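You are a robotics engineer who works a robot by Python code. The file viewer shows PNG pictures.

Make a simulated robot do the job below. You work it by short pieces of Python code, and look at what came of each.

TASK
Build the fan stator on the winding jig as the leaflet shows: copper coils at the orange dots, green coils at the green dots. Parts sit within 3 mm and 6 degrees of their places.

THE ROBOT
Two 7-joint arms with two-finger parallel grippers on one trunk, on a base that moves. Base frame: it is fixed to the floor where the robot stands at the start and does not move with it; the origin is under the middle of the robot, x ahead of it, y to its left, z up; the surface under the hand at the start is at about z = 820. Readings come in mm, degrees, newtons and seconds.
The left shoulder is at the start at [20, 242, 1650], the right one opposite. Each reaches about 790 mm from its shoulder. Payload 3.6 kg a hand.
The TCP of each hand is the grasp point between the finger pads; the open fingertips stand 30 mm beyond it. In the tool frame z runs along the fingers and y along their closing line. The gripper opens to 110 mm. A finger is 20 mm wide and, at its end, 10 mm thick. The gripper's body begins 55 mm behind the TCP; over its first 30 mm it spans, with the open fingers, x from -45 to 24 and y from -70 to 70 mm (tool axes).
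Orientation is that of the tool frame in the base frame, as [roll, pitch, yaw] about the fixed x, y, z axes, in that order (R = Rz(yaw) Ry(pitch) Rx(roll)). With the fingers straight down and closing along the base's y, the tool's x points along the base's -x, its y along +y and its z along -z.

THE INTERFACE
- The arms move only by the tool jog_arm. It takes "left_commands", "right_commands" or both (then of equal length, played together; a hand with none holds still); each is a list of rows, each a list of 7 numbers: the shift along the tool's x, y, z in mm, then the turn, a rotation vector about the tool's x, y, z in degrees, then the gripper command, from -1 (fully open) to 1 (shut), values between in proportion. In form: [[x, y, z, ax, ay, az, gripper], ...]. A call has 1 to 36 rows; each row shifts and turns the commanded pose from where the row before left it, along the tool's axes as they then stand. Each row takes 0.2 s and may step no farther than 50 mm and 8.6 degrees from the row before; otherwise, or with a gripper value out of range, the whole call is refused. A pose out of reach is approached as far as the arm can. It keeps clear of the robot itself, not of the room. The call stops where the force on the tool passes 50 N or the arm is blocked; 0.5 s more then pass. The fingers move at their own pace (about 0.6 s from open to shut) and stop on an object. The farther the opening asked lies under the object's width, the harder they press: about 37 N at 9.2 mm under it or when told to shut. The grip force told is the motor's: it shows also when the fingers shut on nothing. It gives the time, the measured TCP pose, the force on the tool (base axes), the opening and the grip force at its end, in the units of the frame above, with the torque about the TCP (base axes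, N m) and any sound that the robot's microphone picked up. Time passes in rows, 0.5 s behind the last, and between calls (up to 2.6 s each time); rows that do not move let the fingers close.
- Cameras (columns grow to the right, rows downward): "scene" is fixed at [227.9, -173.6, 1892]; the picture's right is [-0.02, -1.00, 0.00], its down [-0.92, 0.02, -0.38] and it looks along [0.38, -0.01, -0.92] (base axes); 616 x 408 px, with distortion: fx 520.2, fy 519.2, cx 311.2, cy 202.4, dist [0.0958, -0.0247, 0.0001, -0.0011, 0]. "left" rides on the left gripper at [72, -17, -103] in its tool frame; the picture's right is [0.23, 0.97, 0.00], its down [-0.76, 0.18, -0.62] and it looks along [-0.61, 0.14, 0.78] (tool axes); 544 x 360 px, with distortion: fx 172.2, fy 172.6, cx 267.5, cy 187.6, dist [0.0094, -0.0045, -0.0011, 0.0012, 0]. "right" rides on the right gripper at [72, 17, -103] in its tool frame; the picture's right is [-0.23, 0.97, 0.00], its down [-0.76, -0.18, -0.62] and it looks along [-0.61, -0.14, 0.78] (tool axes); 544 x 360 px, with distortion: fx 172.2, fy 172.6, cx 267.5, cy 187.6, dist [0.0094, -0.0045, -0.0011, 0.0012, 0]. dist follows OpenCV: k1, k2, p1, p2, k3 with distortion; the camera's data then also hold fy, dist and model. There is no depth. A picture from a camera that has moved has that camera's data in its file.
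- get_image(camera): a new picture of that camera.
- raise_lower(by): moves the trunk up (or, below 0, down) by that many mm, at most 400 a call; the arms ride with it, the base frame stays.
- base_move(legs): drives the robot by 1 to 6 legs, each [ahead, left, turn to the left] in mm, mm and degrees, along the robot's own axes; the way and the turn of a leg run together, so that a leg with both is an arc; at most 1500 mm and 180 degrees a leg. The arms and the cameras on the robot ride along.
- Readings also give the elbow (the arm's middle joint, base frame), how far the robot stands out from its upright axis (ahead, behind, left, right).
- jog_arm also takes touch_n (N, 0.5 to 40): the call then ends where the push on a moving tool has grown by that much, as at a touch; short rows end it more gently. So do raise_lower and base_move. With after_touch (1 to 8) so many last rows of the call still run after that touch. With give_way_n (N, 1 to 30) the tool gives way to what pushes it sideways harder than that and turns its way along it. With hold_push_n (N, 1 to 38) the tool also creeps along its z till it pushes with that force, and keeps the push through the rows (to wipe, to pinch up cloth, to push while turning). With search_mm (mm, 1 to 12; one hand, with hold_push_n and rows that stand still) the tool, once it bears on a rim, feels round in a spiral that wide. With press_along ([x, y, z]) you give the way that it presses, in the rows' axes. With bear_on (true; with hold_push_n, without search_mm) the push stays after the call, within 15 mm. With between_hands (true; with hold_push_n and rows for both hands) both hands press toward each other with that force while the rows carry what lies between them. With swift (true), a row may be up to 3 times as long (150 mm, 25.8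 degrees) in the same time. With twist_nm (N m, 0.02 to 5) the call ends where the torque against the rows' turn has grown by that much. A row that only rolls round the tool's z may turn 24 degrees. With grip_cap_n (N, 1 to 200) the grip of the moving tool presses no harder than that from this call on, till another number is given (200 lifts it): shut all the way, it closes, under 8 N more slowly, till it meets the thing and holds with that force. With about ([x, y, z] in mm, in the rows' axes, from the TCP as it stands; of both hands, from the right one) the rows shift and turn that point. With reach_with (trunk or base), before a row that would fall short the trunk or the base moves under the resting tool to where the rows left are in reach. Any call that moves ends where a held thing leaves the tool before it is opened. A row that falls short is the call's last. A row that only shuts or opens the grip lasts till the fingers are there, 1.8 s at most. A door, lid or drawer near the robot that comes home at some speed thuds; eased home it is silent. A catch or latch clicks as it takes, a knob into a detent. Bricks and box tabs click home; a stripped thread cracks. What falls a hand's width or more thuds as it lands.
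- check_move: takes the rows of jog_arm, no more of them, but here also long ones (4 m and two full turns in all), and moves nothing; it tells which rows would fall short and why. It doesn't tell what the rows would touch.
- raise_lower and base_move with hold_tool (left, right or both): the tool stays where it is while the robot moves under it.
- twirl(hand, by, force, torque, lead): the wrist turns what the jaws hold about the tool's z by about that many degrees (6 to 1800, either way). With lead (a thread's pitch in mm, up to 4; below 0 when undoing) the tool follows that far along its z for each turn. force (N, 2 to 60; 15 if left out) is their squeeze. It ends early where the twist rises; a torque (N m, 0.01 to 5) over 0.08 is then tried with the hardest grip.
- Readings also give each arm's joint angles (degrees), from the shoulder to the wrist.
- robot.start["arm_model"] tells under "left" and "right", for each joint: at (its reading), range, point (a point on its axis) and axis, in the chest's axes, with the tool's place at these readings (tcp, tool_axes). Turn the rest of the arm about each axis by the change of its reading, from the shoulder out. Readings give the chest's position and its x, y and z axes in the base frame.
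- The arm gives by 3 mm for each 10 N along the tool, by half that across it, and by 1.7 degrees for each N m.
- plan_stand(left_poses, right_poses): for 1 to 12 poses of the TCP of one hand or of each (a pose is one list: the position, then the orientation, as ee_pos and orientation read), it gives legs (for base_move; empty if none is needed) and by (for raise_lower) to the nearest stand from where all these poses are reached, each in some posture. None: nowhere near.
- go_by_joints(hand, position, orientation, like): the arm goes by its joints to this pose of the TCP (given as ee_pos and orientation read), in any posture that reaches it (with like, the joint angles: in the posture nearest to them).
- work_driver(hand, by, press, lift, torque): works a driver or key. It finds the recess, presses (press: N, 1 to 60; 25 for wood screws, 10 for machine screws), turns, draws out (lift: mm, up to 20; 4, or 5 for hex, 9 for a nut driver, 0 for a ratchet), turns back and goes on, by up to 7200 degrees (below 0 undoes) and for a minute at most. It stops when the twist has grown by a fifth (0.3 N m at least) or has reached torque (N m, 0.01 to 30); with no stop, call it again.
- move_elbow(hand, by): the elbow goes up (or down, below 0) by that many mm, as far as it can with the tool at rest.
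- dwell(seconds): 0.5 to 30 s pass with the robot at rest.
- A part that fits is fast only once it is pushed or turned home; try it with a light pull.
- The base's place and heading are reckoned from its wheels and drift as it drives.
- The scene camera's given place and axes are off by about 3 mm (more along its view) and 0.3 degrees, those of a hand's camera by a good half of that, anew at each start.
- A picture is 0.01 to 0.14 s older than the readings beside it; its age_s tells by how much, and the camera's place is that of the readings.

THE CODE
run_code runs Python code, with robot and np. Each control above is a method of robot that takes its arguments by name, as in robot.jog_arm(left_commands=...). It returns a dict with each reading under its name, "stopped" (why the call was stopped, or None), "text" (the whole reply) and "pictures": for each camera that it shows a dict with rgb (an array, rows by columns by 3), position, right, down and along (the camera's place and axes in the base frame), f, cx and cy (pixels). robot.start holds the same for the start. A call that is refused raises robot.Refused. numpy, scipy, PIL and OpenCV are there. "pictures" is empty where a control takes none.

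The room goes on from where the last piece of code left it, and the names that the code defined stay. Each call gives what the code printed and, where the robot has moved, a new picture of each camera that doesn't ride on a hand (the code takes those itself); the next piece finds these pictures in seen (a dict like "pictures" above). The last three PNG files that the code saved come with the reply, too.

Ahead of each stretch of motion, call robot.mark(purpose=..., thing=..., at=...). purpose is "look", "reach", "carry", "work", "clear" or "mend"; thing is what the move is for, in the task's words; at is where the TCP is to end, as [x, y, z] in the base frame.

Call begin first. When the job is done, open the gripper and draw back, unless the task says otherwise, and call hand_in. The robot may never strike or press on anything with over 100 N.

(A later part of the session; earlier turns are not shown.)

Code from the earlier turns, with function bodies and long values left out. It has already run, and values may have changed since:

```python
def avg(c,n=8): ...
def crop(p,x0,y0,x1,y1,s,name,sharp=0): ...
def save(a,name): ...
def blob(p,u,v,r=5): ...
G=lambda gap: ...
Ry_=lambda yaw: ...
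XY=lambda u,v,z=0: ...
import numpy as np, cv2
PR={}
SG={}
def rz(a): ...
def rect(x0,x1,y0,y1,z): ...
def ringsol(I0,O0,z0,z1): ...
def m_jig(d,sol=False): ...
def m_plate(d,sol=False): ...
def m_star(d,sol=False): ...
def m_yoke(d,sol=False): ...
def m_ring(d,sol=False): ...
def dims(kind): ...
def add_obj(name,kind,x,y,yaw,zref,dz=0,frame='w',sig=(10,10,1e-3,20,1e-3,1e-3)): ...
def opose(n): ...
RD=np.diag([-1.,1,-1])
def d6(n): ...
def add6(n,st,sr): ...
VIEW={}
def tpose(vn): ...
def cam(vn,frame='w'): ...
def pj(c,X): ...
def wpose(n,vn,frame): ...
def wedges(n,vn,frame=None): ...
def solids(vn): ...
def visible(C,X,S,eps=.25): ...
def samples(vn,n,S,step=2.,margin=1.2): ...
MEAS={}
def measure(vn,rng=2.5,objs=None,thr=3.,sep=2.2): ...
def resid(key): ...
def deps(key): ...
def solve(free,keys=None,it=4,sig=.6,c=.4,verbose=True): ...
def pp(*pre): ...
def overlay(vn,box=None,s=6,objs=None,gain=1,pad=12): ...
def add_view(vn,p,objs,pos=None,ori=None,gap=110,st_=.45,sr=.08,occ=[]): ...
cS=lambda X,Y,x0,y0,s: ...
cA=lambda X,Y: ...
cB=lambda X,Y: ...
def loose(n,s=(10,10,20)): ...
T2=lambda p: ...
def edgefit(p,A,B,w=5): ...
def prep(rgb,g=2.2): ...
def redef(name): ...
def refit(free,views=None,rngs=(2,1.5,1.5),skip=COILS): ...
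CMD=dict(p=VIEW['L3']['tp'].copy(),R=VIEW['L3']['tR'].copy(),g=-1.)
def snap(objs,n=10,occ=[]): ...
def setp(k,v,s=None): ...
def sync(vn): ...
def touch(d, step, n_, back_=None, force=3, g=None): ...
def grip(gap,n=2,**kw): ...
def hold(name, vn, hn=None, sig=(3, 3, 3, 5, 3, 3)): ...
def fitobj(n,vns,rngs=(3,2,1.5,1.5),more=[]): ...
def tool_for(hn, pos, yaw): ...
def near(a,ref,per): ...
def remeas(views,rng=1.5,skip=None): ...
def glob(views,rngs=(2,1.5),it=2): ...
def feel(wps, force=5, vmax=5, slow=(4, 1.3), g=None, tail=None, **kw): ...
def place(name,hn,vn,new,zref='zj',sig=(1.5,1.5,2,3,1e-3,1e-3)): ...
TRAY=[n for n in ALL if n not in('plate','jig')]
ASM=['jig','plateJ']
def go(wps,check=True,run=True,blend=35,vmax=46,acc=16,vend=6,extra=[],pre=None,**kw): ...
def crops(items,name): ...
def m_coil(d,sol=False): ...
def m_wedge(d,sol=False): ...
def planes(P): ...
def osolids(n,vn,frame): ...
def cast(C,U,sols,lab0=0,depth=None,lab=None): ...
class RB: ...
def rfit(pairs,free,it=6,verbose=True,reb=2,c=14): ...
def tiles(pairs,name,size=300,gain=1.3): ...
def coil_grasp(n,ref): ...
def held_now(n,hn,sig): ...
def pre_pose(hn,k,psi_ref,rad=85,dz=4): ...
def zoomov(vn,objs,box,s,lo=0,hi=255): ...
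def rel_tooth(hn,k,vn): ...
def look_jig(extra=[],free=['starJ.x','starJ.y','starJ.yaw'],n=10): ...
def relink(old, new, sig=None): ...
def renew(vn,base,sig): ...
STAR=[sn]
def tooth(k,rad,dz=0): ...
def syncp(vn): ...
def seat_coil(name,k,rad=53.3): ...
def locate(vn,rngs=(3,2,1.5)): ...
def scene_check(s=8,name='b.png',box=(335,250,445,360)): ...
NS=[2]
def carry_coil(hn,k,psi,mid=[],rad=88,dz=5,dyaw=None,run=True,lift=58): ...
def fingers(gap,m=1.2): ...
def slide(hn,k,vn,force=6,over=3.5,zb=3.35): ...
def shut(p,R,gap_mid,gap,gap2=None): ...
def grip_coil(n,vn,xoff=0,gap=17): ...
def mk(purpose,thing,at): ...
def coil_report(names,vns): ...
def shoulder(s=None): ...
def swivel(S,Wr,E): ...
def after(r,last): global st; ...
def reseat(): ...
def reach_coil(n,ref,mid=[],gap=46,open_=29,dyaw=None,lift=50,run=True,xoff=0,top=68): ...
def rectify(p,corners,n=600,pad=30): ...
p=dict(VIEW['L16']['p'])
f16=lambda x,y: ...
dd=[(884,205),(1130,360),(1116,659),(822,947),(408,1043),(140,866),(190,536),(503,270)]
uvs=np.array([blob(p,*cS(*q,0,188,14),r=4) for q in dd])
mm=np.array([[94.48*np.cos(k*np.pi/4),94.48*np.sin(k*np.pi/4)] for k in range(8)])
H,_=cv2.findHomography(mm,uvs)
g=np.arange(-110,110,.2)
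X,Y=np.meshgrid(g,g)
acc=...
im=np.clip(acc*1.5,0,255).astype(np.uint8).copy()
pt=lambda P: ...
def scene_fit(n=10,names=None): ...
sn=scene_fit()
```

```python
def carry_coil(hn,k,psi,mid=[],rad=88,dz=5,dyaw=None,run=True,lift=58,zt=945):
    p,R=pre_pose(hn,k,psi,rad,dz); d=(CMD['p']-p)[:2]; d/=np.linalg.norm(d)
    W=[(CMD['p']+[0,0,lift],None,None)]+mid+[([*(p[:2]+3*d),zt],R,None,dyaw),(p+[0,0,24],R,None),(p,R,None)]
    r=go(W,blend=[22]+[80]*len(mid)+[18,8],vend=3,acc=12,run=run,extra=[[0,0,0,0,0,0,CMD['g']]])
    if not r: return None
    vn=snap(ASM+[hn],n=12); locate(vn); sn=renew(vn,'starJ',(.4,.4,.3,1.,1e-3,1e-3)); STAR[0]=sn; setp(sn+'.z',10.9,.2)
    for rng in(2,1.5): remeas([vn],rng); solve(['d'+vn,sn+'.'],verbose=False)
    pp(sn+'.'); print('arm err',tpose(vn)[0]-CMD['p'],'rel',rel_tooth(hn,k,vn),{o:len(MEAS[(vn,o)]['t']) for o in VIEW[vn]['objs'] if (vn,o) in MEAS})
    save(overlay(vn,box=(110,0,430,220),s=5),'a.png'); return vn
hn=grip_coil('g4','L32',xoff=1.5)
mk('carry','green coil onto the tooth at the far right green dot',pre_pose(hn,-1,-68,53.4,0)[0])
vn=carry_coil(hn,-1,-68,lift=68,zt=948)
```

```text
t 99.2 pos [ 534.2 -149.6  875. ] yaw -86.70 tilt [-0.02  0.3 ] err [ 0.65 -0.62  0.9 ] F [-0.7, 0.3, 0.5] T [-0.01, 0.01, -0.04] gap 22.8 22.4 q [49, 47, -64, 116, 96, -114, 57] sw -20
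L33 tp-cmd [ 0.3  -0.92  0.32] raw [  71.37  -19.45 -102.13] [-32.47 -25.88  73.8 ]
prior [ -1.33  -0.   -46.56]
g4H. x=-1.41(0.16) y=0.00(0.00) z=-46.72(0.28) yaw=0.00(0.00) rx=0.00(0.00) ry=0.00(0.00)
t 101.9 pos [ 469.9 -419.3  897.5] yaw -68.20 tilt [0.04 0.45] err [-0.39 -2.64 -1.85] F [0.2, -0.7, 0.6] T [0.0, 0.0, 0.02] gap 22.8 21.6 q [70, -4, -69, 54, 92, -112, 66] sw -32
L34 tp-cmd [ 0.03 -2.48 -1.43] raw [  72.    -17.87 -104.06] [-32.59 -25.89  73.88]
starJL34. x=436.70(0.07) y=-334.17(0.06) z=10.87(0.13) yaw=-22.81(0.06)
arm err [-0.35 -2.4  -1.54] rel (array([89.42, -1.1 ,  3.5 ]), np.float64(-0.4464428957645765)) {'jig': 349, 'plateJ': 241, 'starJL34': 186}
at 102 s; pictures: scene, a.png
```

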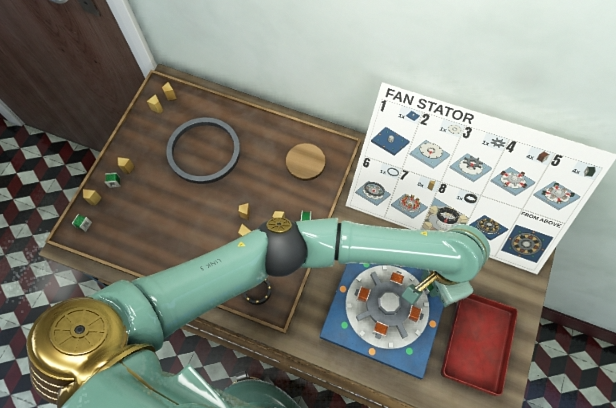

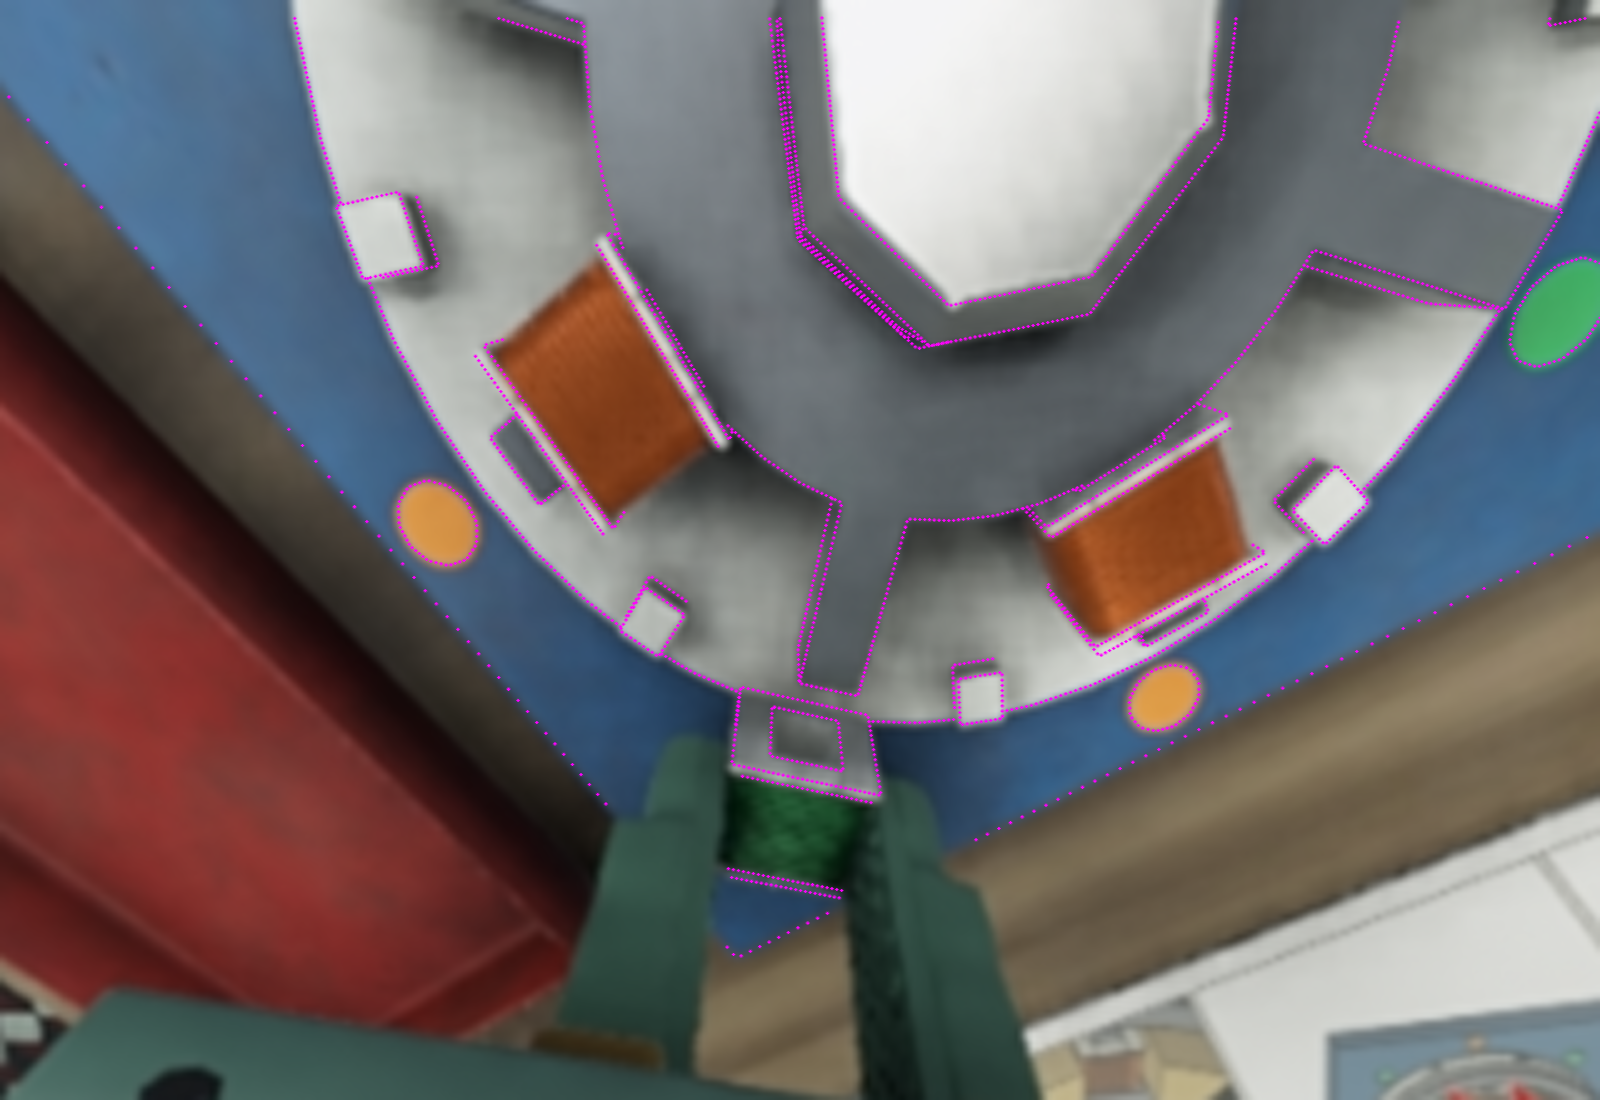

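```python
vn=slide(hn,-1,'L34',over=1.5)
```

```text
t 104.8 pos [ 456.5 -382.8  893.8] yaw -67.70 tilt [ 0.08 -0.19] err [-0.26  0.54 -0.01] F [0.6, -2.9, -1.7] T [-0.04, -0.03, 0.03] gap 22.8 21.7 q [67, 4, -71, 71, 94, -115, 76] sw -30
L35 tp-cmd [0.28 0.45 0.02] raw [  71.44  -18.   -103.25] [-32.68 -25.85  73.7 ]
starJL35. x=436.58(0.06) y=-333.52(0.05) z=10.95(0.11) yaw=-22.64(0.05)
rel (array([52.36,  0.24, -0.54]), np.float64(-0.02882159060278866))
at 105 s; pictures: scene, a.png
```

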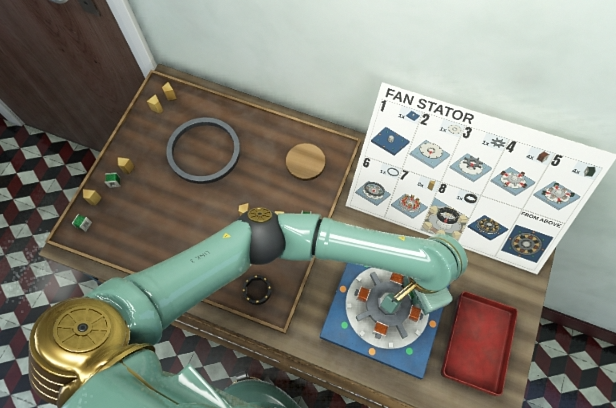

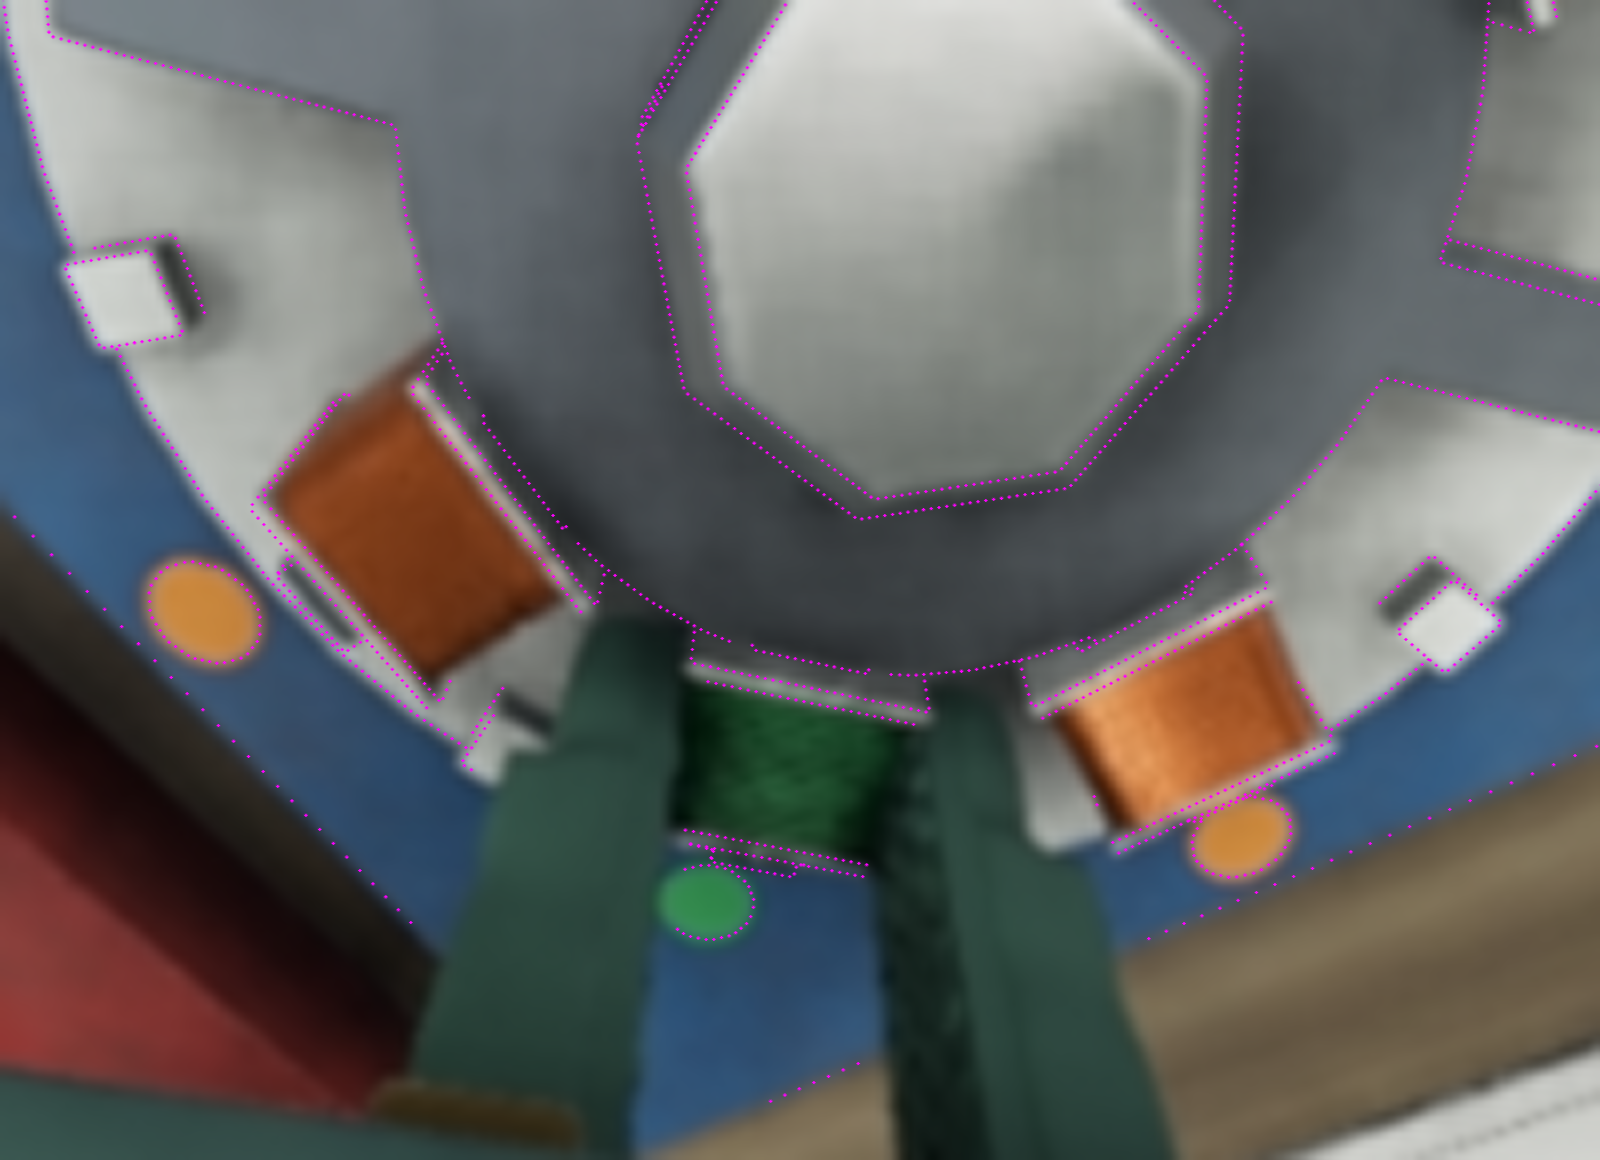

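```python
seat_coil('K-1',-1,52.4); syncp('L35')
mk('reach','green coil 2 (step 5), after letting go of the first',coil_grasp('g3',-90)[0])
vn=reach_coil('g3',-90,xoff=-1.5,lift=45,top=58,open_=27.3)
if vn: scene_check(7)
```

```text
t 108.1 pos [ 630.7 -175.   873.2] yaw -97.20 tilt [ 0.19 -0.12] err [-2.08  1.03 -1.68] F [0.4, 0.6, 0.6] T [0.0, 0.01, 0.0] gap 46.1 0.0 q [50, 43, -54, 96, 96, -114, 27] sw -24
L36 tp-cmd [-1.48  0.61 -2.01] raw [  71.15  -17.42 -102.69] [-32.38 -25.8   73.81]
L36/g3:3.6 last step 0.28
in hand [  2.23  -0.32 -44.94] -1.1492361711391774 arm err [-0.91  1.44 -1.94] {'w6': 71, 'ring': 45, 'jig': 26}
at 108 s; pictures: scene, a.png, b.png
```

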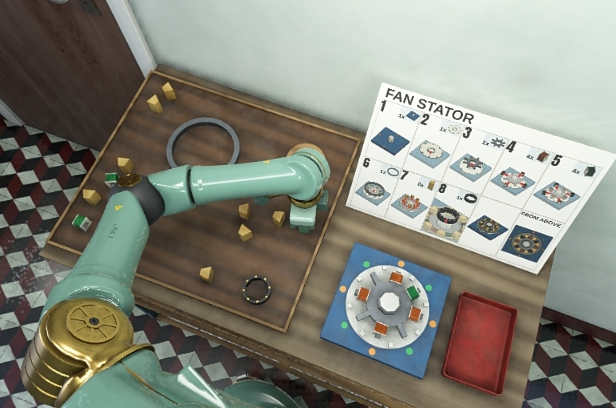

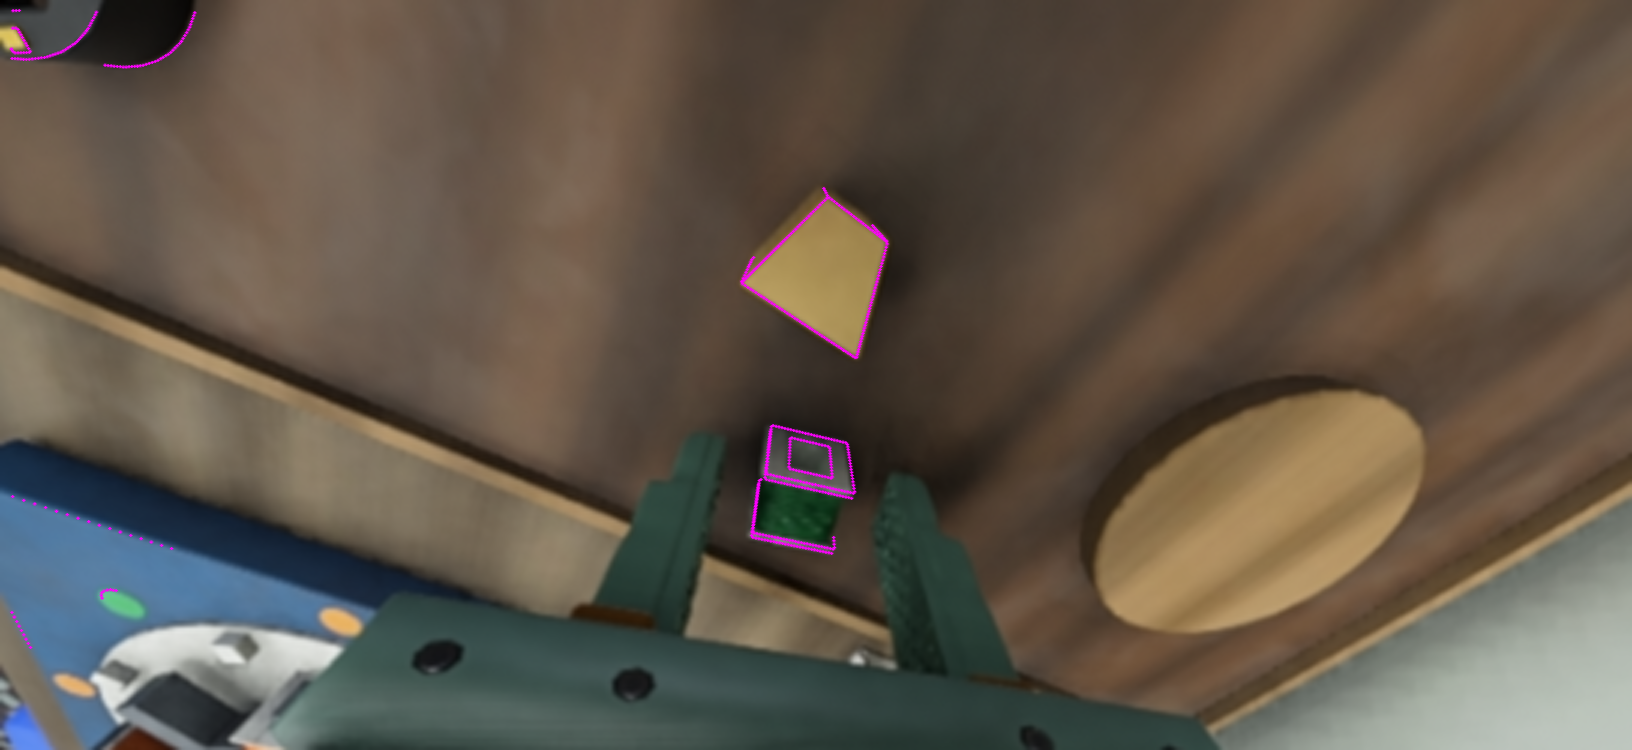

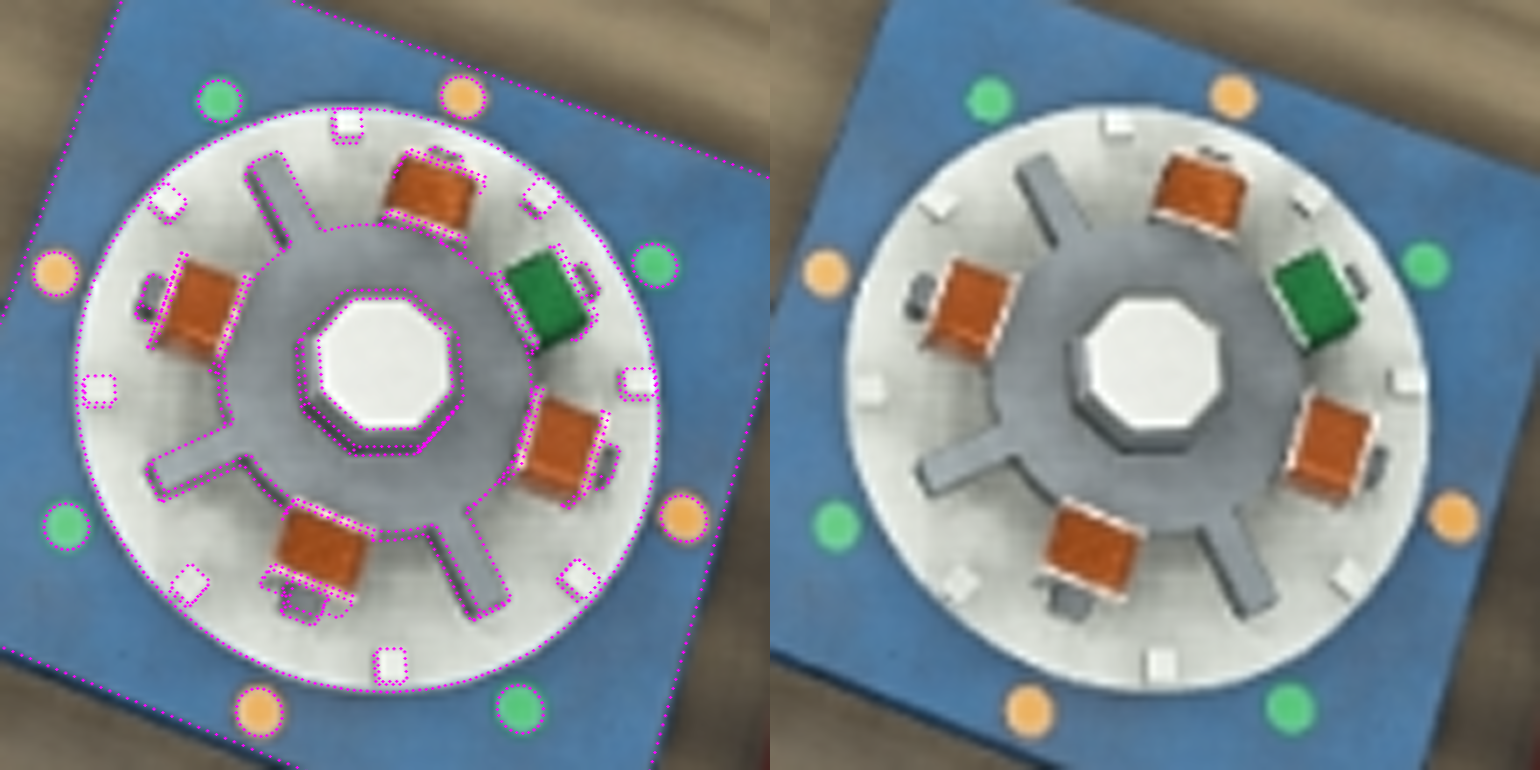

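```python
sn=scene_fit(); tiles([(sn,k) for k in ASM if k[0]=='K'],'a.png',300)
```

```text
star [-0.2   0.46 10.9 ] 0.6513964741888181
K0 to jig [53.6   1.16  3.3 ] dyaw 1.7 to star [53.97  0.2  -7.6 ]
K4 to jig [52.56  0.54  3.3 ] dyaw -0.3 to star [52.2   0.29 -7.6 ]
K-2 to jig [52.66  0.23  3.3 ] dyaw 1.3 to star [53.01 -0.01 -7.6 ]
K2 to jig [52.61  0.46  3.3 ] dyaw 0.3 to star [52.26 -0.5  -7.6 ]
K-1 to jig [51.97  0.74  3.6 ] dyaw 0.8 to star [52.48  0.15 -7.3 ]
at 108 s; pictures: a.png
```

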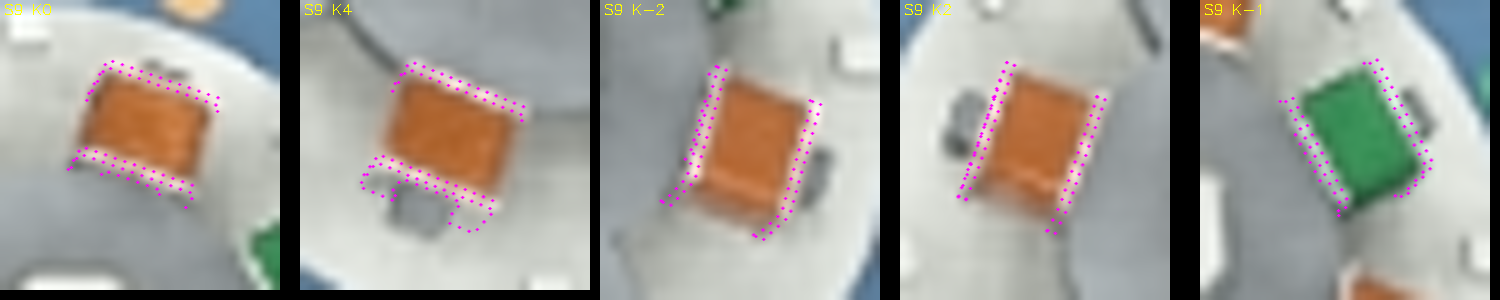

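```python
hn=grip_coil('g3','L36',xoff=-1.6)
mk('carry','green coil onto the tooth at the near left green dot',pre_pose(hn,3,-68,53.4,0)[0])
vn=carry_coil(hn,3,-68,lift=60,zt=940)
```

```text
t 109.2 pos [ 630.1 -175.8  875.8] yaw -98.20 tilt [ 0.07 -0.21] err [-1.54 -0.53  0.92] F [-0.4, 0.3, 1.3] T [0.02, 0.0, -0.01] gap 23.1 22.6 q [51, 43, -55, 96, 96, -114, 26] sw -24
L37 tp-cmd [-0.91 -0.82  1.3 ] raw [  71.46  -17.44 -104.08] [-32.45 -25.79  73.82]
prior [  1.69   0.57 -47.71]
g3H. x=1.65(0.22) y=0.00(0.00) z=-47.60(0.32) yaw=0.00(0.00) rx=0.00(0.00) ry=0.00(0.00)
t 112.0 pos [ 402.7 -249.8  901.3] yaw -67.80 tilt [-0.05 -0.13] err [-0.03  0.25  1.07] F [0.9, -0.8, -0.2] T [-0.02, 0.01, 0.03] gap 23.0 22.8 q [62, 22, -79, 111, 102, -122, 103] sw -24
L38 tp-cmd [0.02 0.08 1.32] raw [  71.55  -18.75 -103.79] [-32.4  -25.89  73.63]
starJL38. x=436.40(0.26) y=-332.87(0.27) z=10.84(0.19) yaw=-22.90(0.37)
arm err [ 0.96 -0.22  1.24] rel (array([87.08, -0.63,  6.31]), np.float64(0.16418054130116388)) {'jig': 209, 'plateJ': 49, 'starJL38': 34}
at 112 s; pictures: scene, a.png
```

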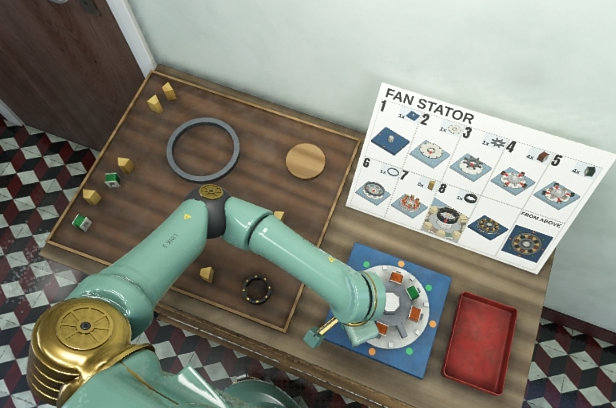

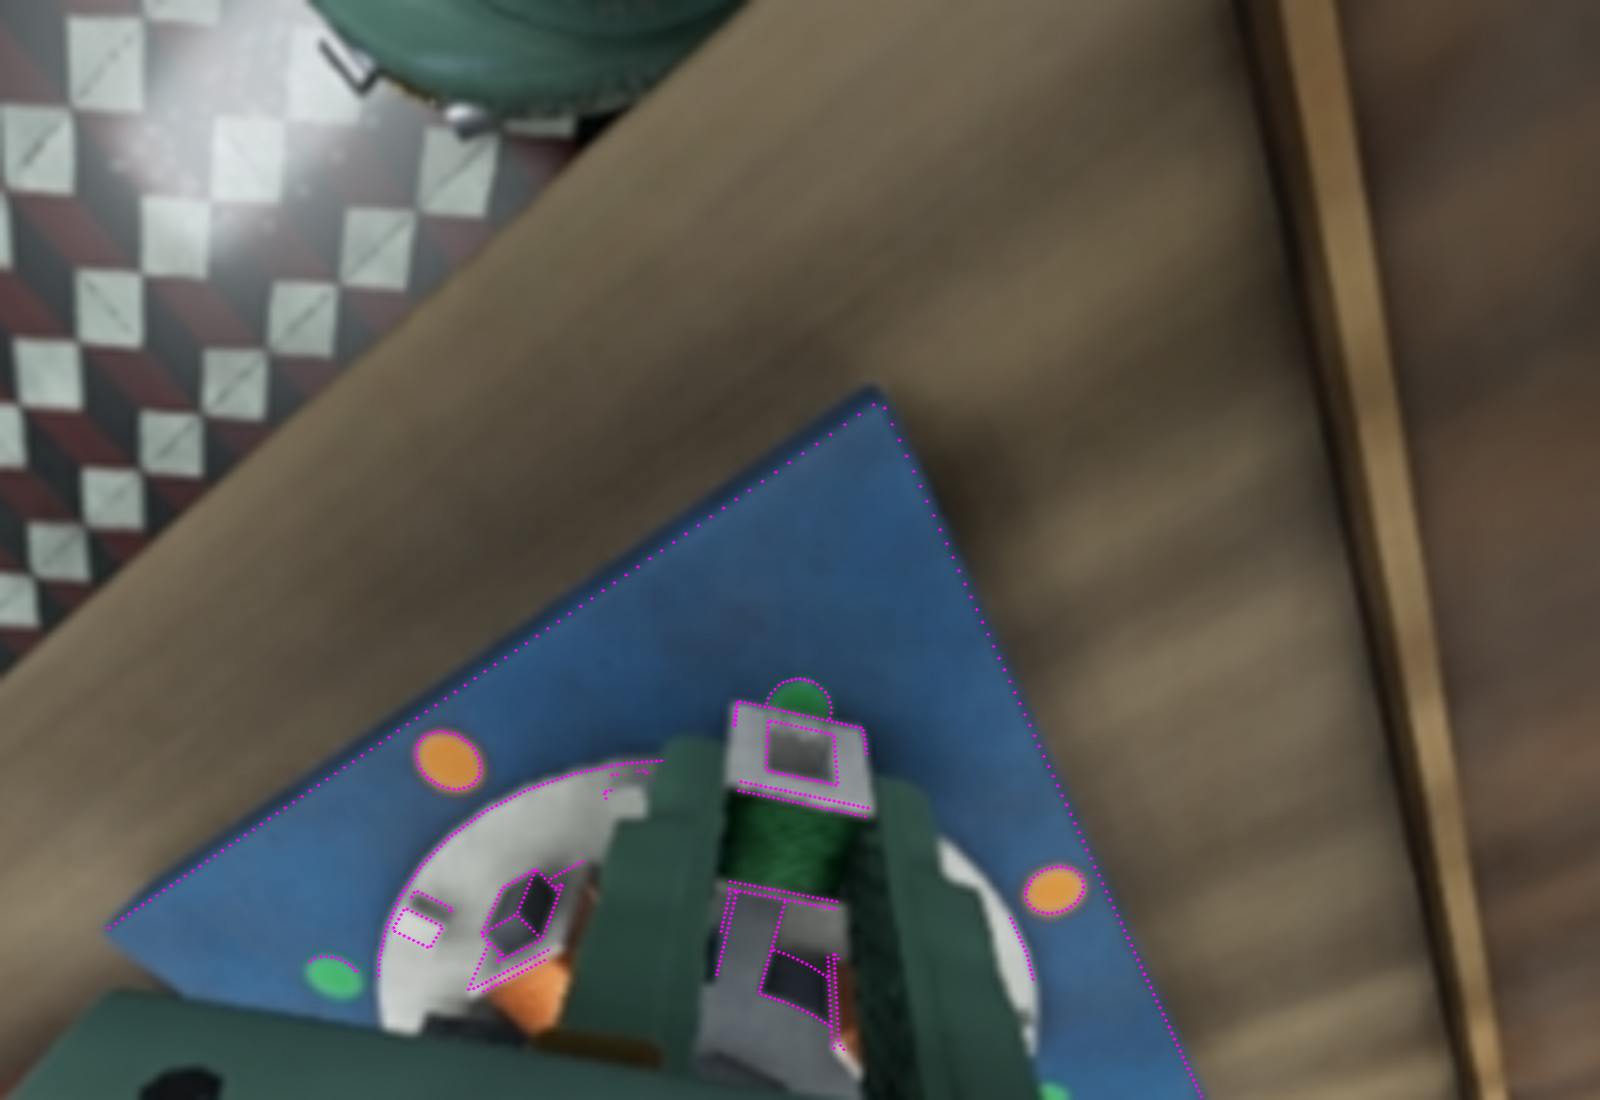

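```python
vn=slide(hn,3,'L38',over=1.0)
```

```text
t 114.9 pos [ 415.9 -283.1  896. ] yaw -67.80 tilt [-0.05 -0.13] err [-0.24 -0.13  1.32] F [0.9, 1.0, -0.9] T [0.0, -0.06, -0.01] gap 23.0 22.4 q [63, 18, -77, 102, 100, -120, 96] sw -26
L39 tp-cmd [-0.05 -0.39  0.32] raw [  71.35  -18.51 -101.29] [-32.43 -25.95  73.74]
starJL39. x=436.21(0.13) y=-332.70(0.16) z=10.82(0.21) yaw=-22.76(0.14)
rel (array([51.71,  0.18, -0.05]), np.float64(-0.013754495197161987))
at 115 s; pictures: scene, a.png
```

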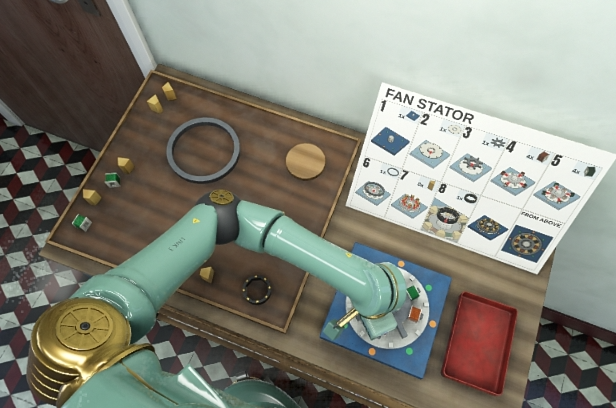

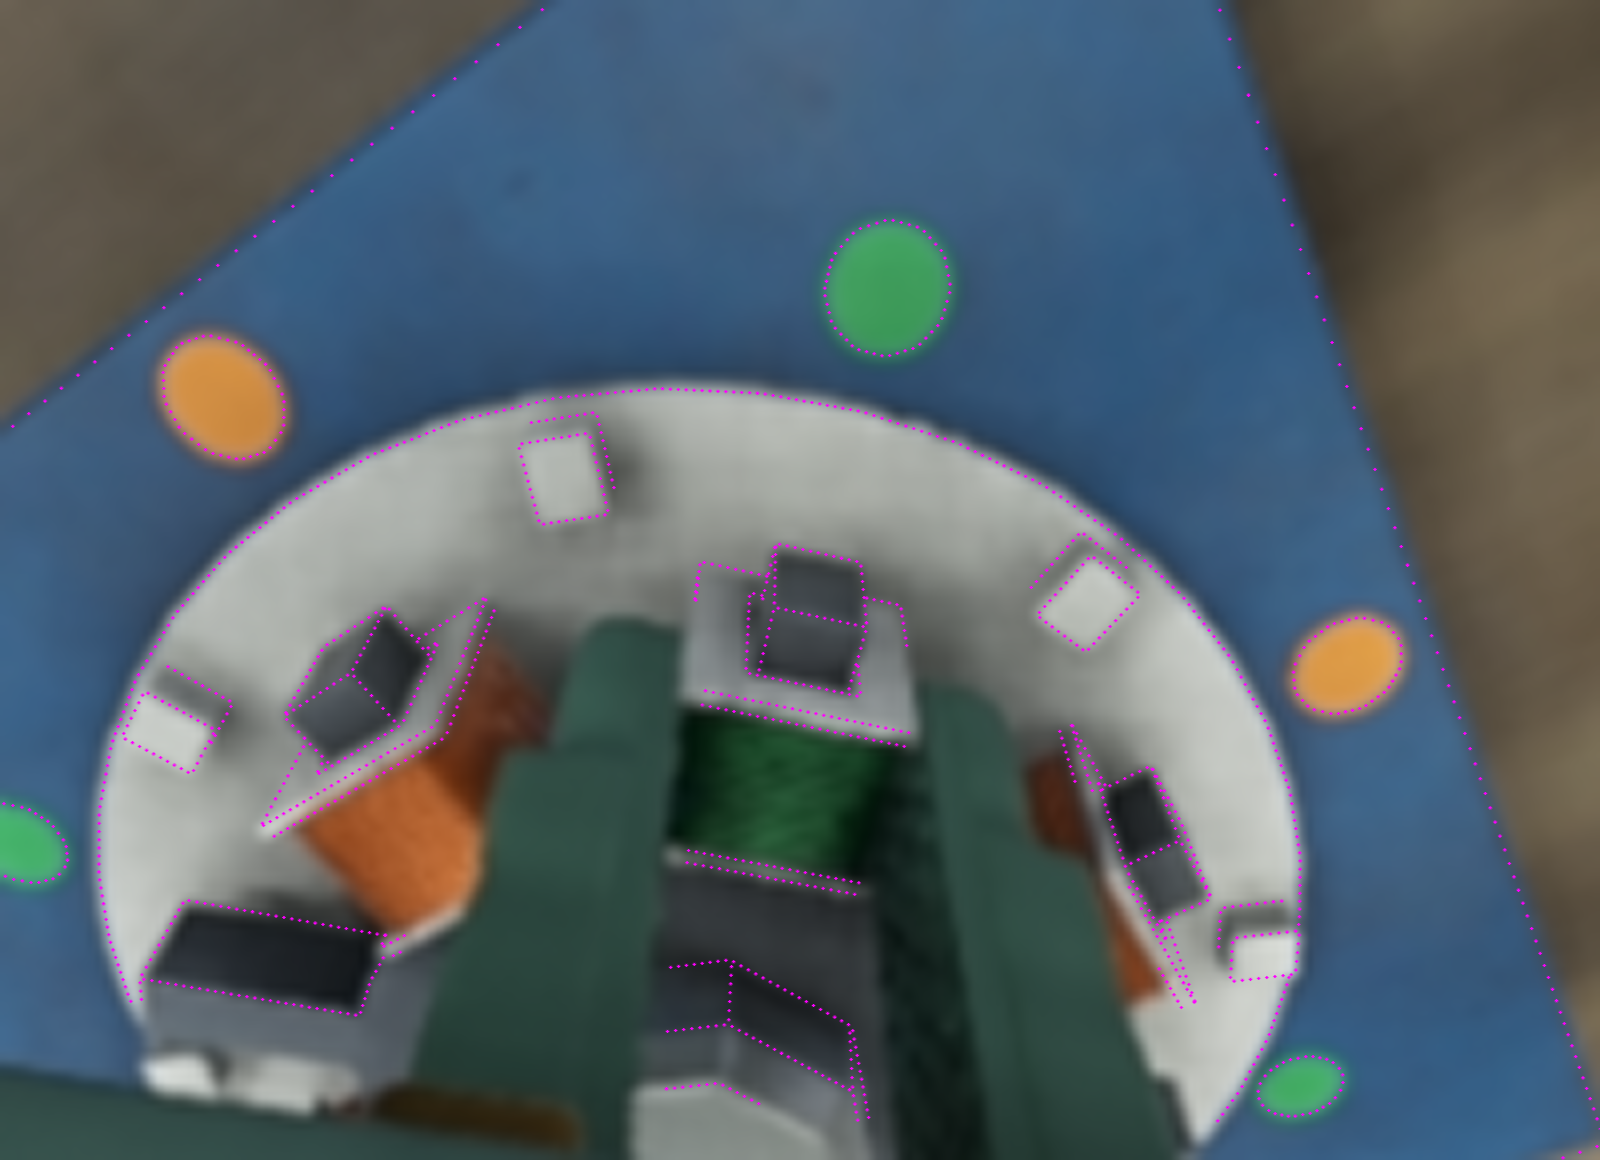

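```python
seat_coil('K3',3,52.2); syncp('L39')
def reach_coil(n,ref,mid=[],gap=46,open_=29,dyaw=None,lift=50,run=True,xoff=0,top=68,acc=12):
    pg,Rg=coil_grasp(n,ref); pg=pg+Rg@RD@[xoff,0,0]; p0=CMD['p'].copy(); d=(p0-pg)[:2]; d=d/np.linalg.norm(d)
    W=[(p0+[0,0,lift],None,G(open_))]+mid+[(pg+[0,0,top],Rg,G(gap),dyaw),(pg,Rg,None)]
    r=go(W,blend=[25]+[80]*len(mid)+[28],pre=G(open_),vend=3,acc=acc,run=run)
    if not r: return None
    vn=snap(TRAY+ASM); locate(vn); loose(n,(2,2,3)); rfit([(vn,n)],[n+'.'],it=4); t,R=wpose(n,vn,'t'); print('in hand',t,near(np.degrees(np.arctan2(R[1,0],R[0,0])),0,180),'arm err',tpose(vn)[0]-CMD['p'],{o:len(MEAS[(vn,o)]['t']) for o in VIEW[vn]['objs'] if (vn,o) in MEAS})
    save(overlay(vn,box=(0,0,544,250),s=3),'a.png'); return vn
mk('reach','green coil 3 (step 5), after letting go of the second',coil_grasp('g2',-110)[0])
vn=reach_coil('g2',-110,xoff=-1.6,lift=48,top=72,open_=27.3,gap=40,mid=[(XY(570,120,948),Ry_(-85),G(32)),(XY(560,380,950),Ry_(-104),G(38))],acc=9)
if vn: scene_check(7)
```

```text
t 120.4 pos [638.4 297.6 872.9] yaw -114.90 tilt [-0.1   0.27] err [-1.4   0.25 -1.98] F [-0.2, -0.1, 0.5] T [-0.05, 0.05, -0.03] gap 40.2 0.0 q [47, 114, -98, 107, 107, -39, -71] sw 53
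L40 tp-cmd [-1.43 -0.66 -1.61] raw [  70.27  -18.15 -103.99] [-32.61 -25.8   73.83]
L40/g2:2.0 last step 0.13
in hand [  1.28   1.07 -45.53] -0.8810319279268981 arm err [-1.83 -0.12 -1.34] {'w1': 8, 'w2': 18, 'w3b': 62, 'w4': 81, 'yoke': 33}
at 120 s; pictures: scene, a.png, b.png
```

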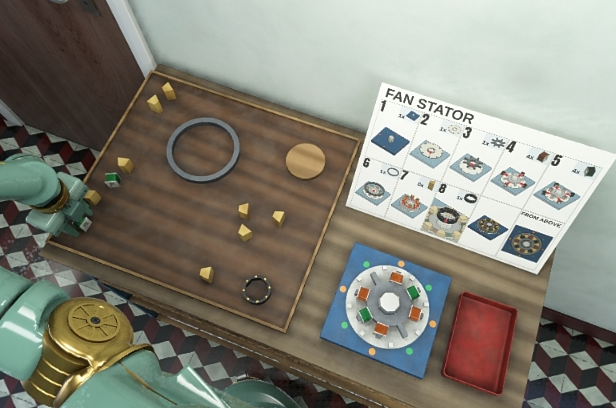

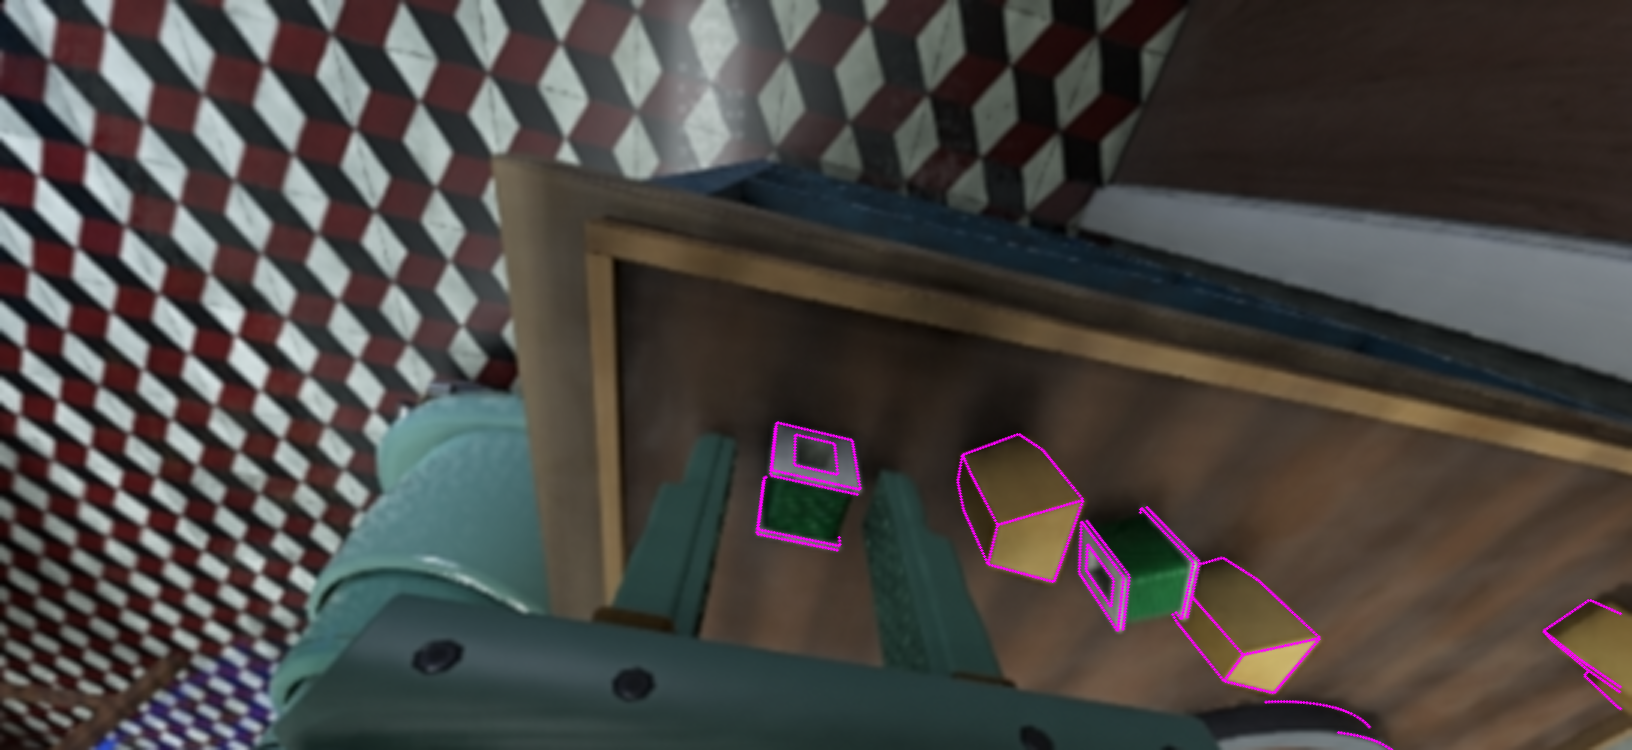

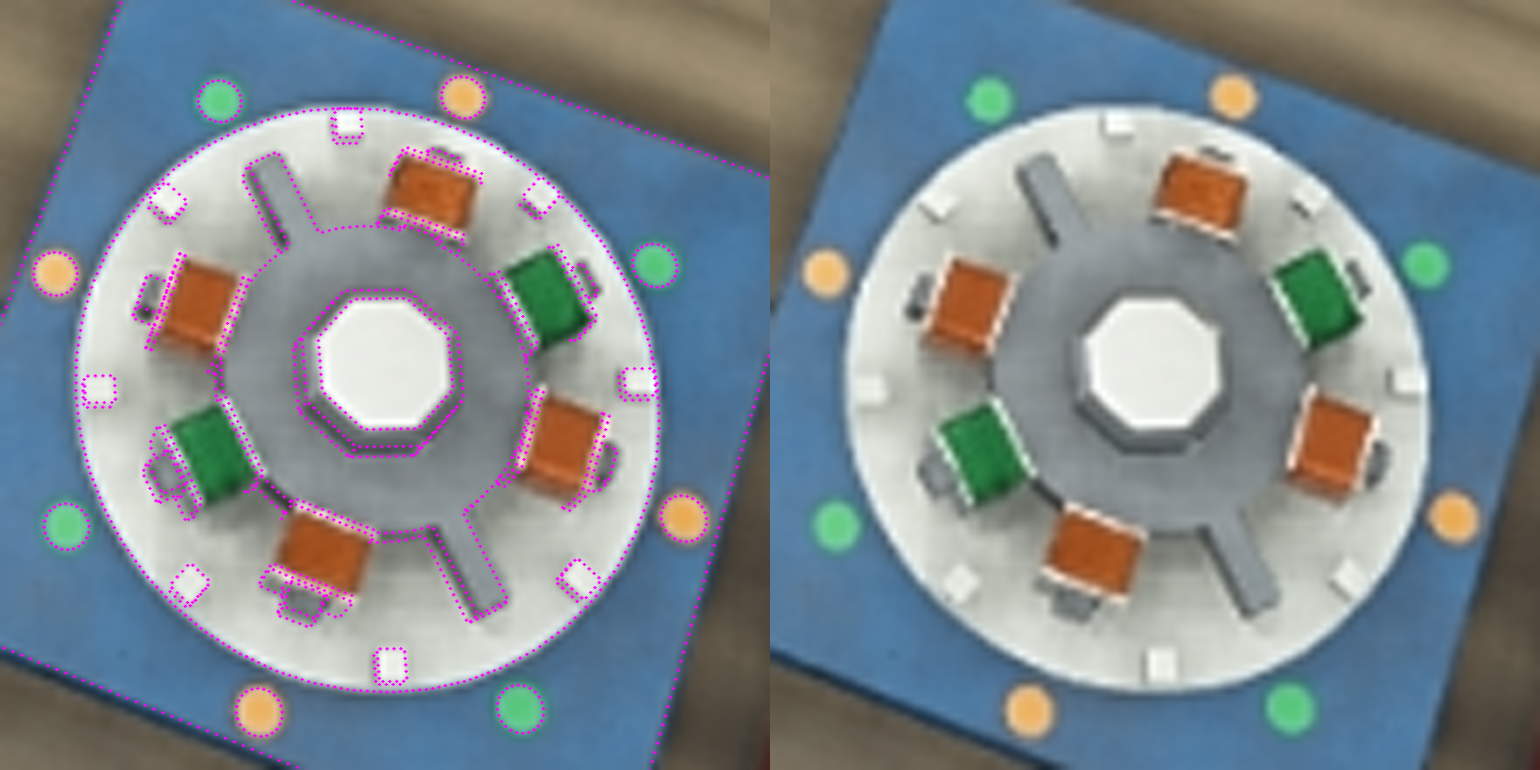

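```python
hn=grip_coil('g2','L40',xoff=-1.6)
mk('carry','green coil onto the tooth at the far left green dot',pre_pose(hn,1,-158,53.4,0)[0])
vn=carry_coil(hn,1,-158,lift=76,zt=948,mid=[(XY(575,300,962),Ry_(-134),None)])
```

```text
t 121.5 pos [637.5 300.  873.3] yaw -115.50 tilt [-0.05  0.13] err [-1.63  2.81 -0.24] F [-0.6, 0.1, -0.9] T [0.01, -0.01, 0.0] gap 23.5 21.6 q [47, 114, -98, 107, 107, -39, -72] sw 53
L41 tp-cmd [-0.1   0.96  0.21] raw [  69.82  -14.45 -104.25] [-32.43 -25.78  73.68]
prior [  2.44   0.17 -45.95]
g2H. x=3.32(0.21) y=0.00(0.00) z=-45.71(0.29) yaw=180.00(0.00) rx=0.00(0.00) ry=0.00(0.00)
t 125.8 pos [ 522.2 -297.9  897.6] yaw -157.60 tilt [-0.05 -0.13] err [ 1.47  0.24 -0.66] F [0.3, 0.8, -0.4] T [0.02, 0.01, -0.04] gap 23.5 22.0 q [60, 21, -64, 88, 98, -123, -13] sw -31
L42 tp-cmd [ 1.79 -1.94 -0.62] raw [  70.73  -14.4  -103.45] [-32.34 -25.77  73.87]
starJL42. x=436.61(0.28) y=-333.16(0.27) z=10.81(0.19) yaw=-23.31(0.34)
arm err [ 3.8  -1.51 -0.33] rel (array([90.78, -1.46,  4.68]), np.float64(0.664358893811265)) {'jig': 184, 'plateJ': 35, 'starJL42': 36}
at 126 s; pictures: scene, a.png
```

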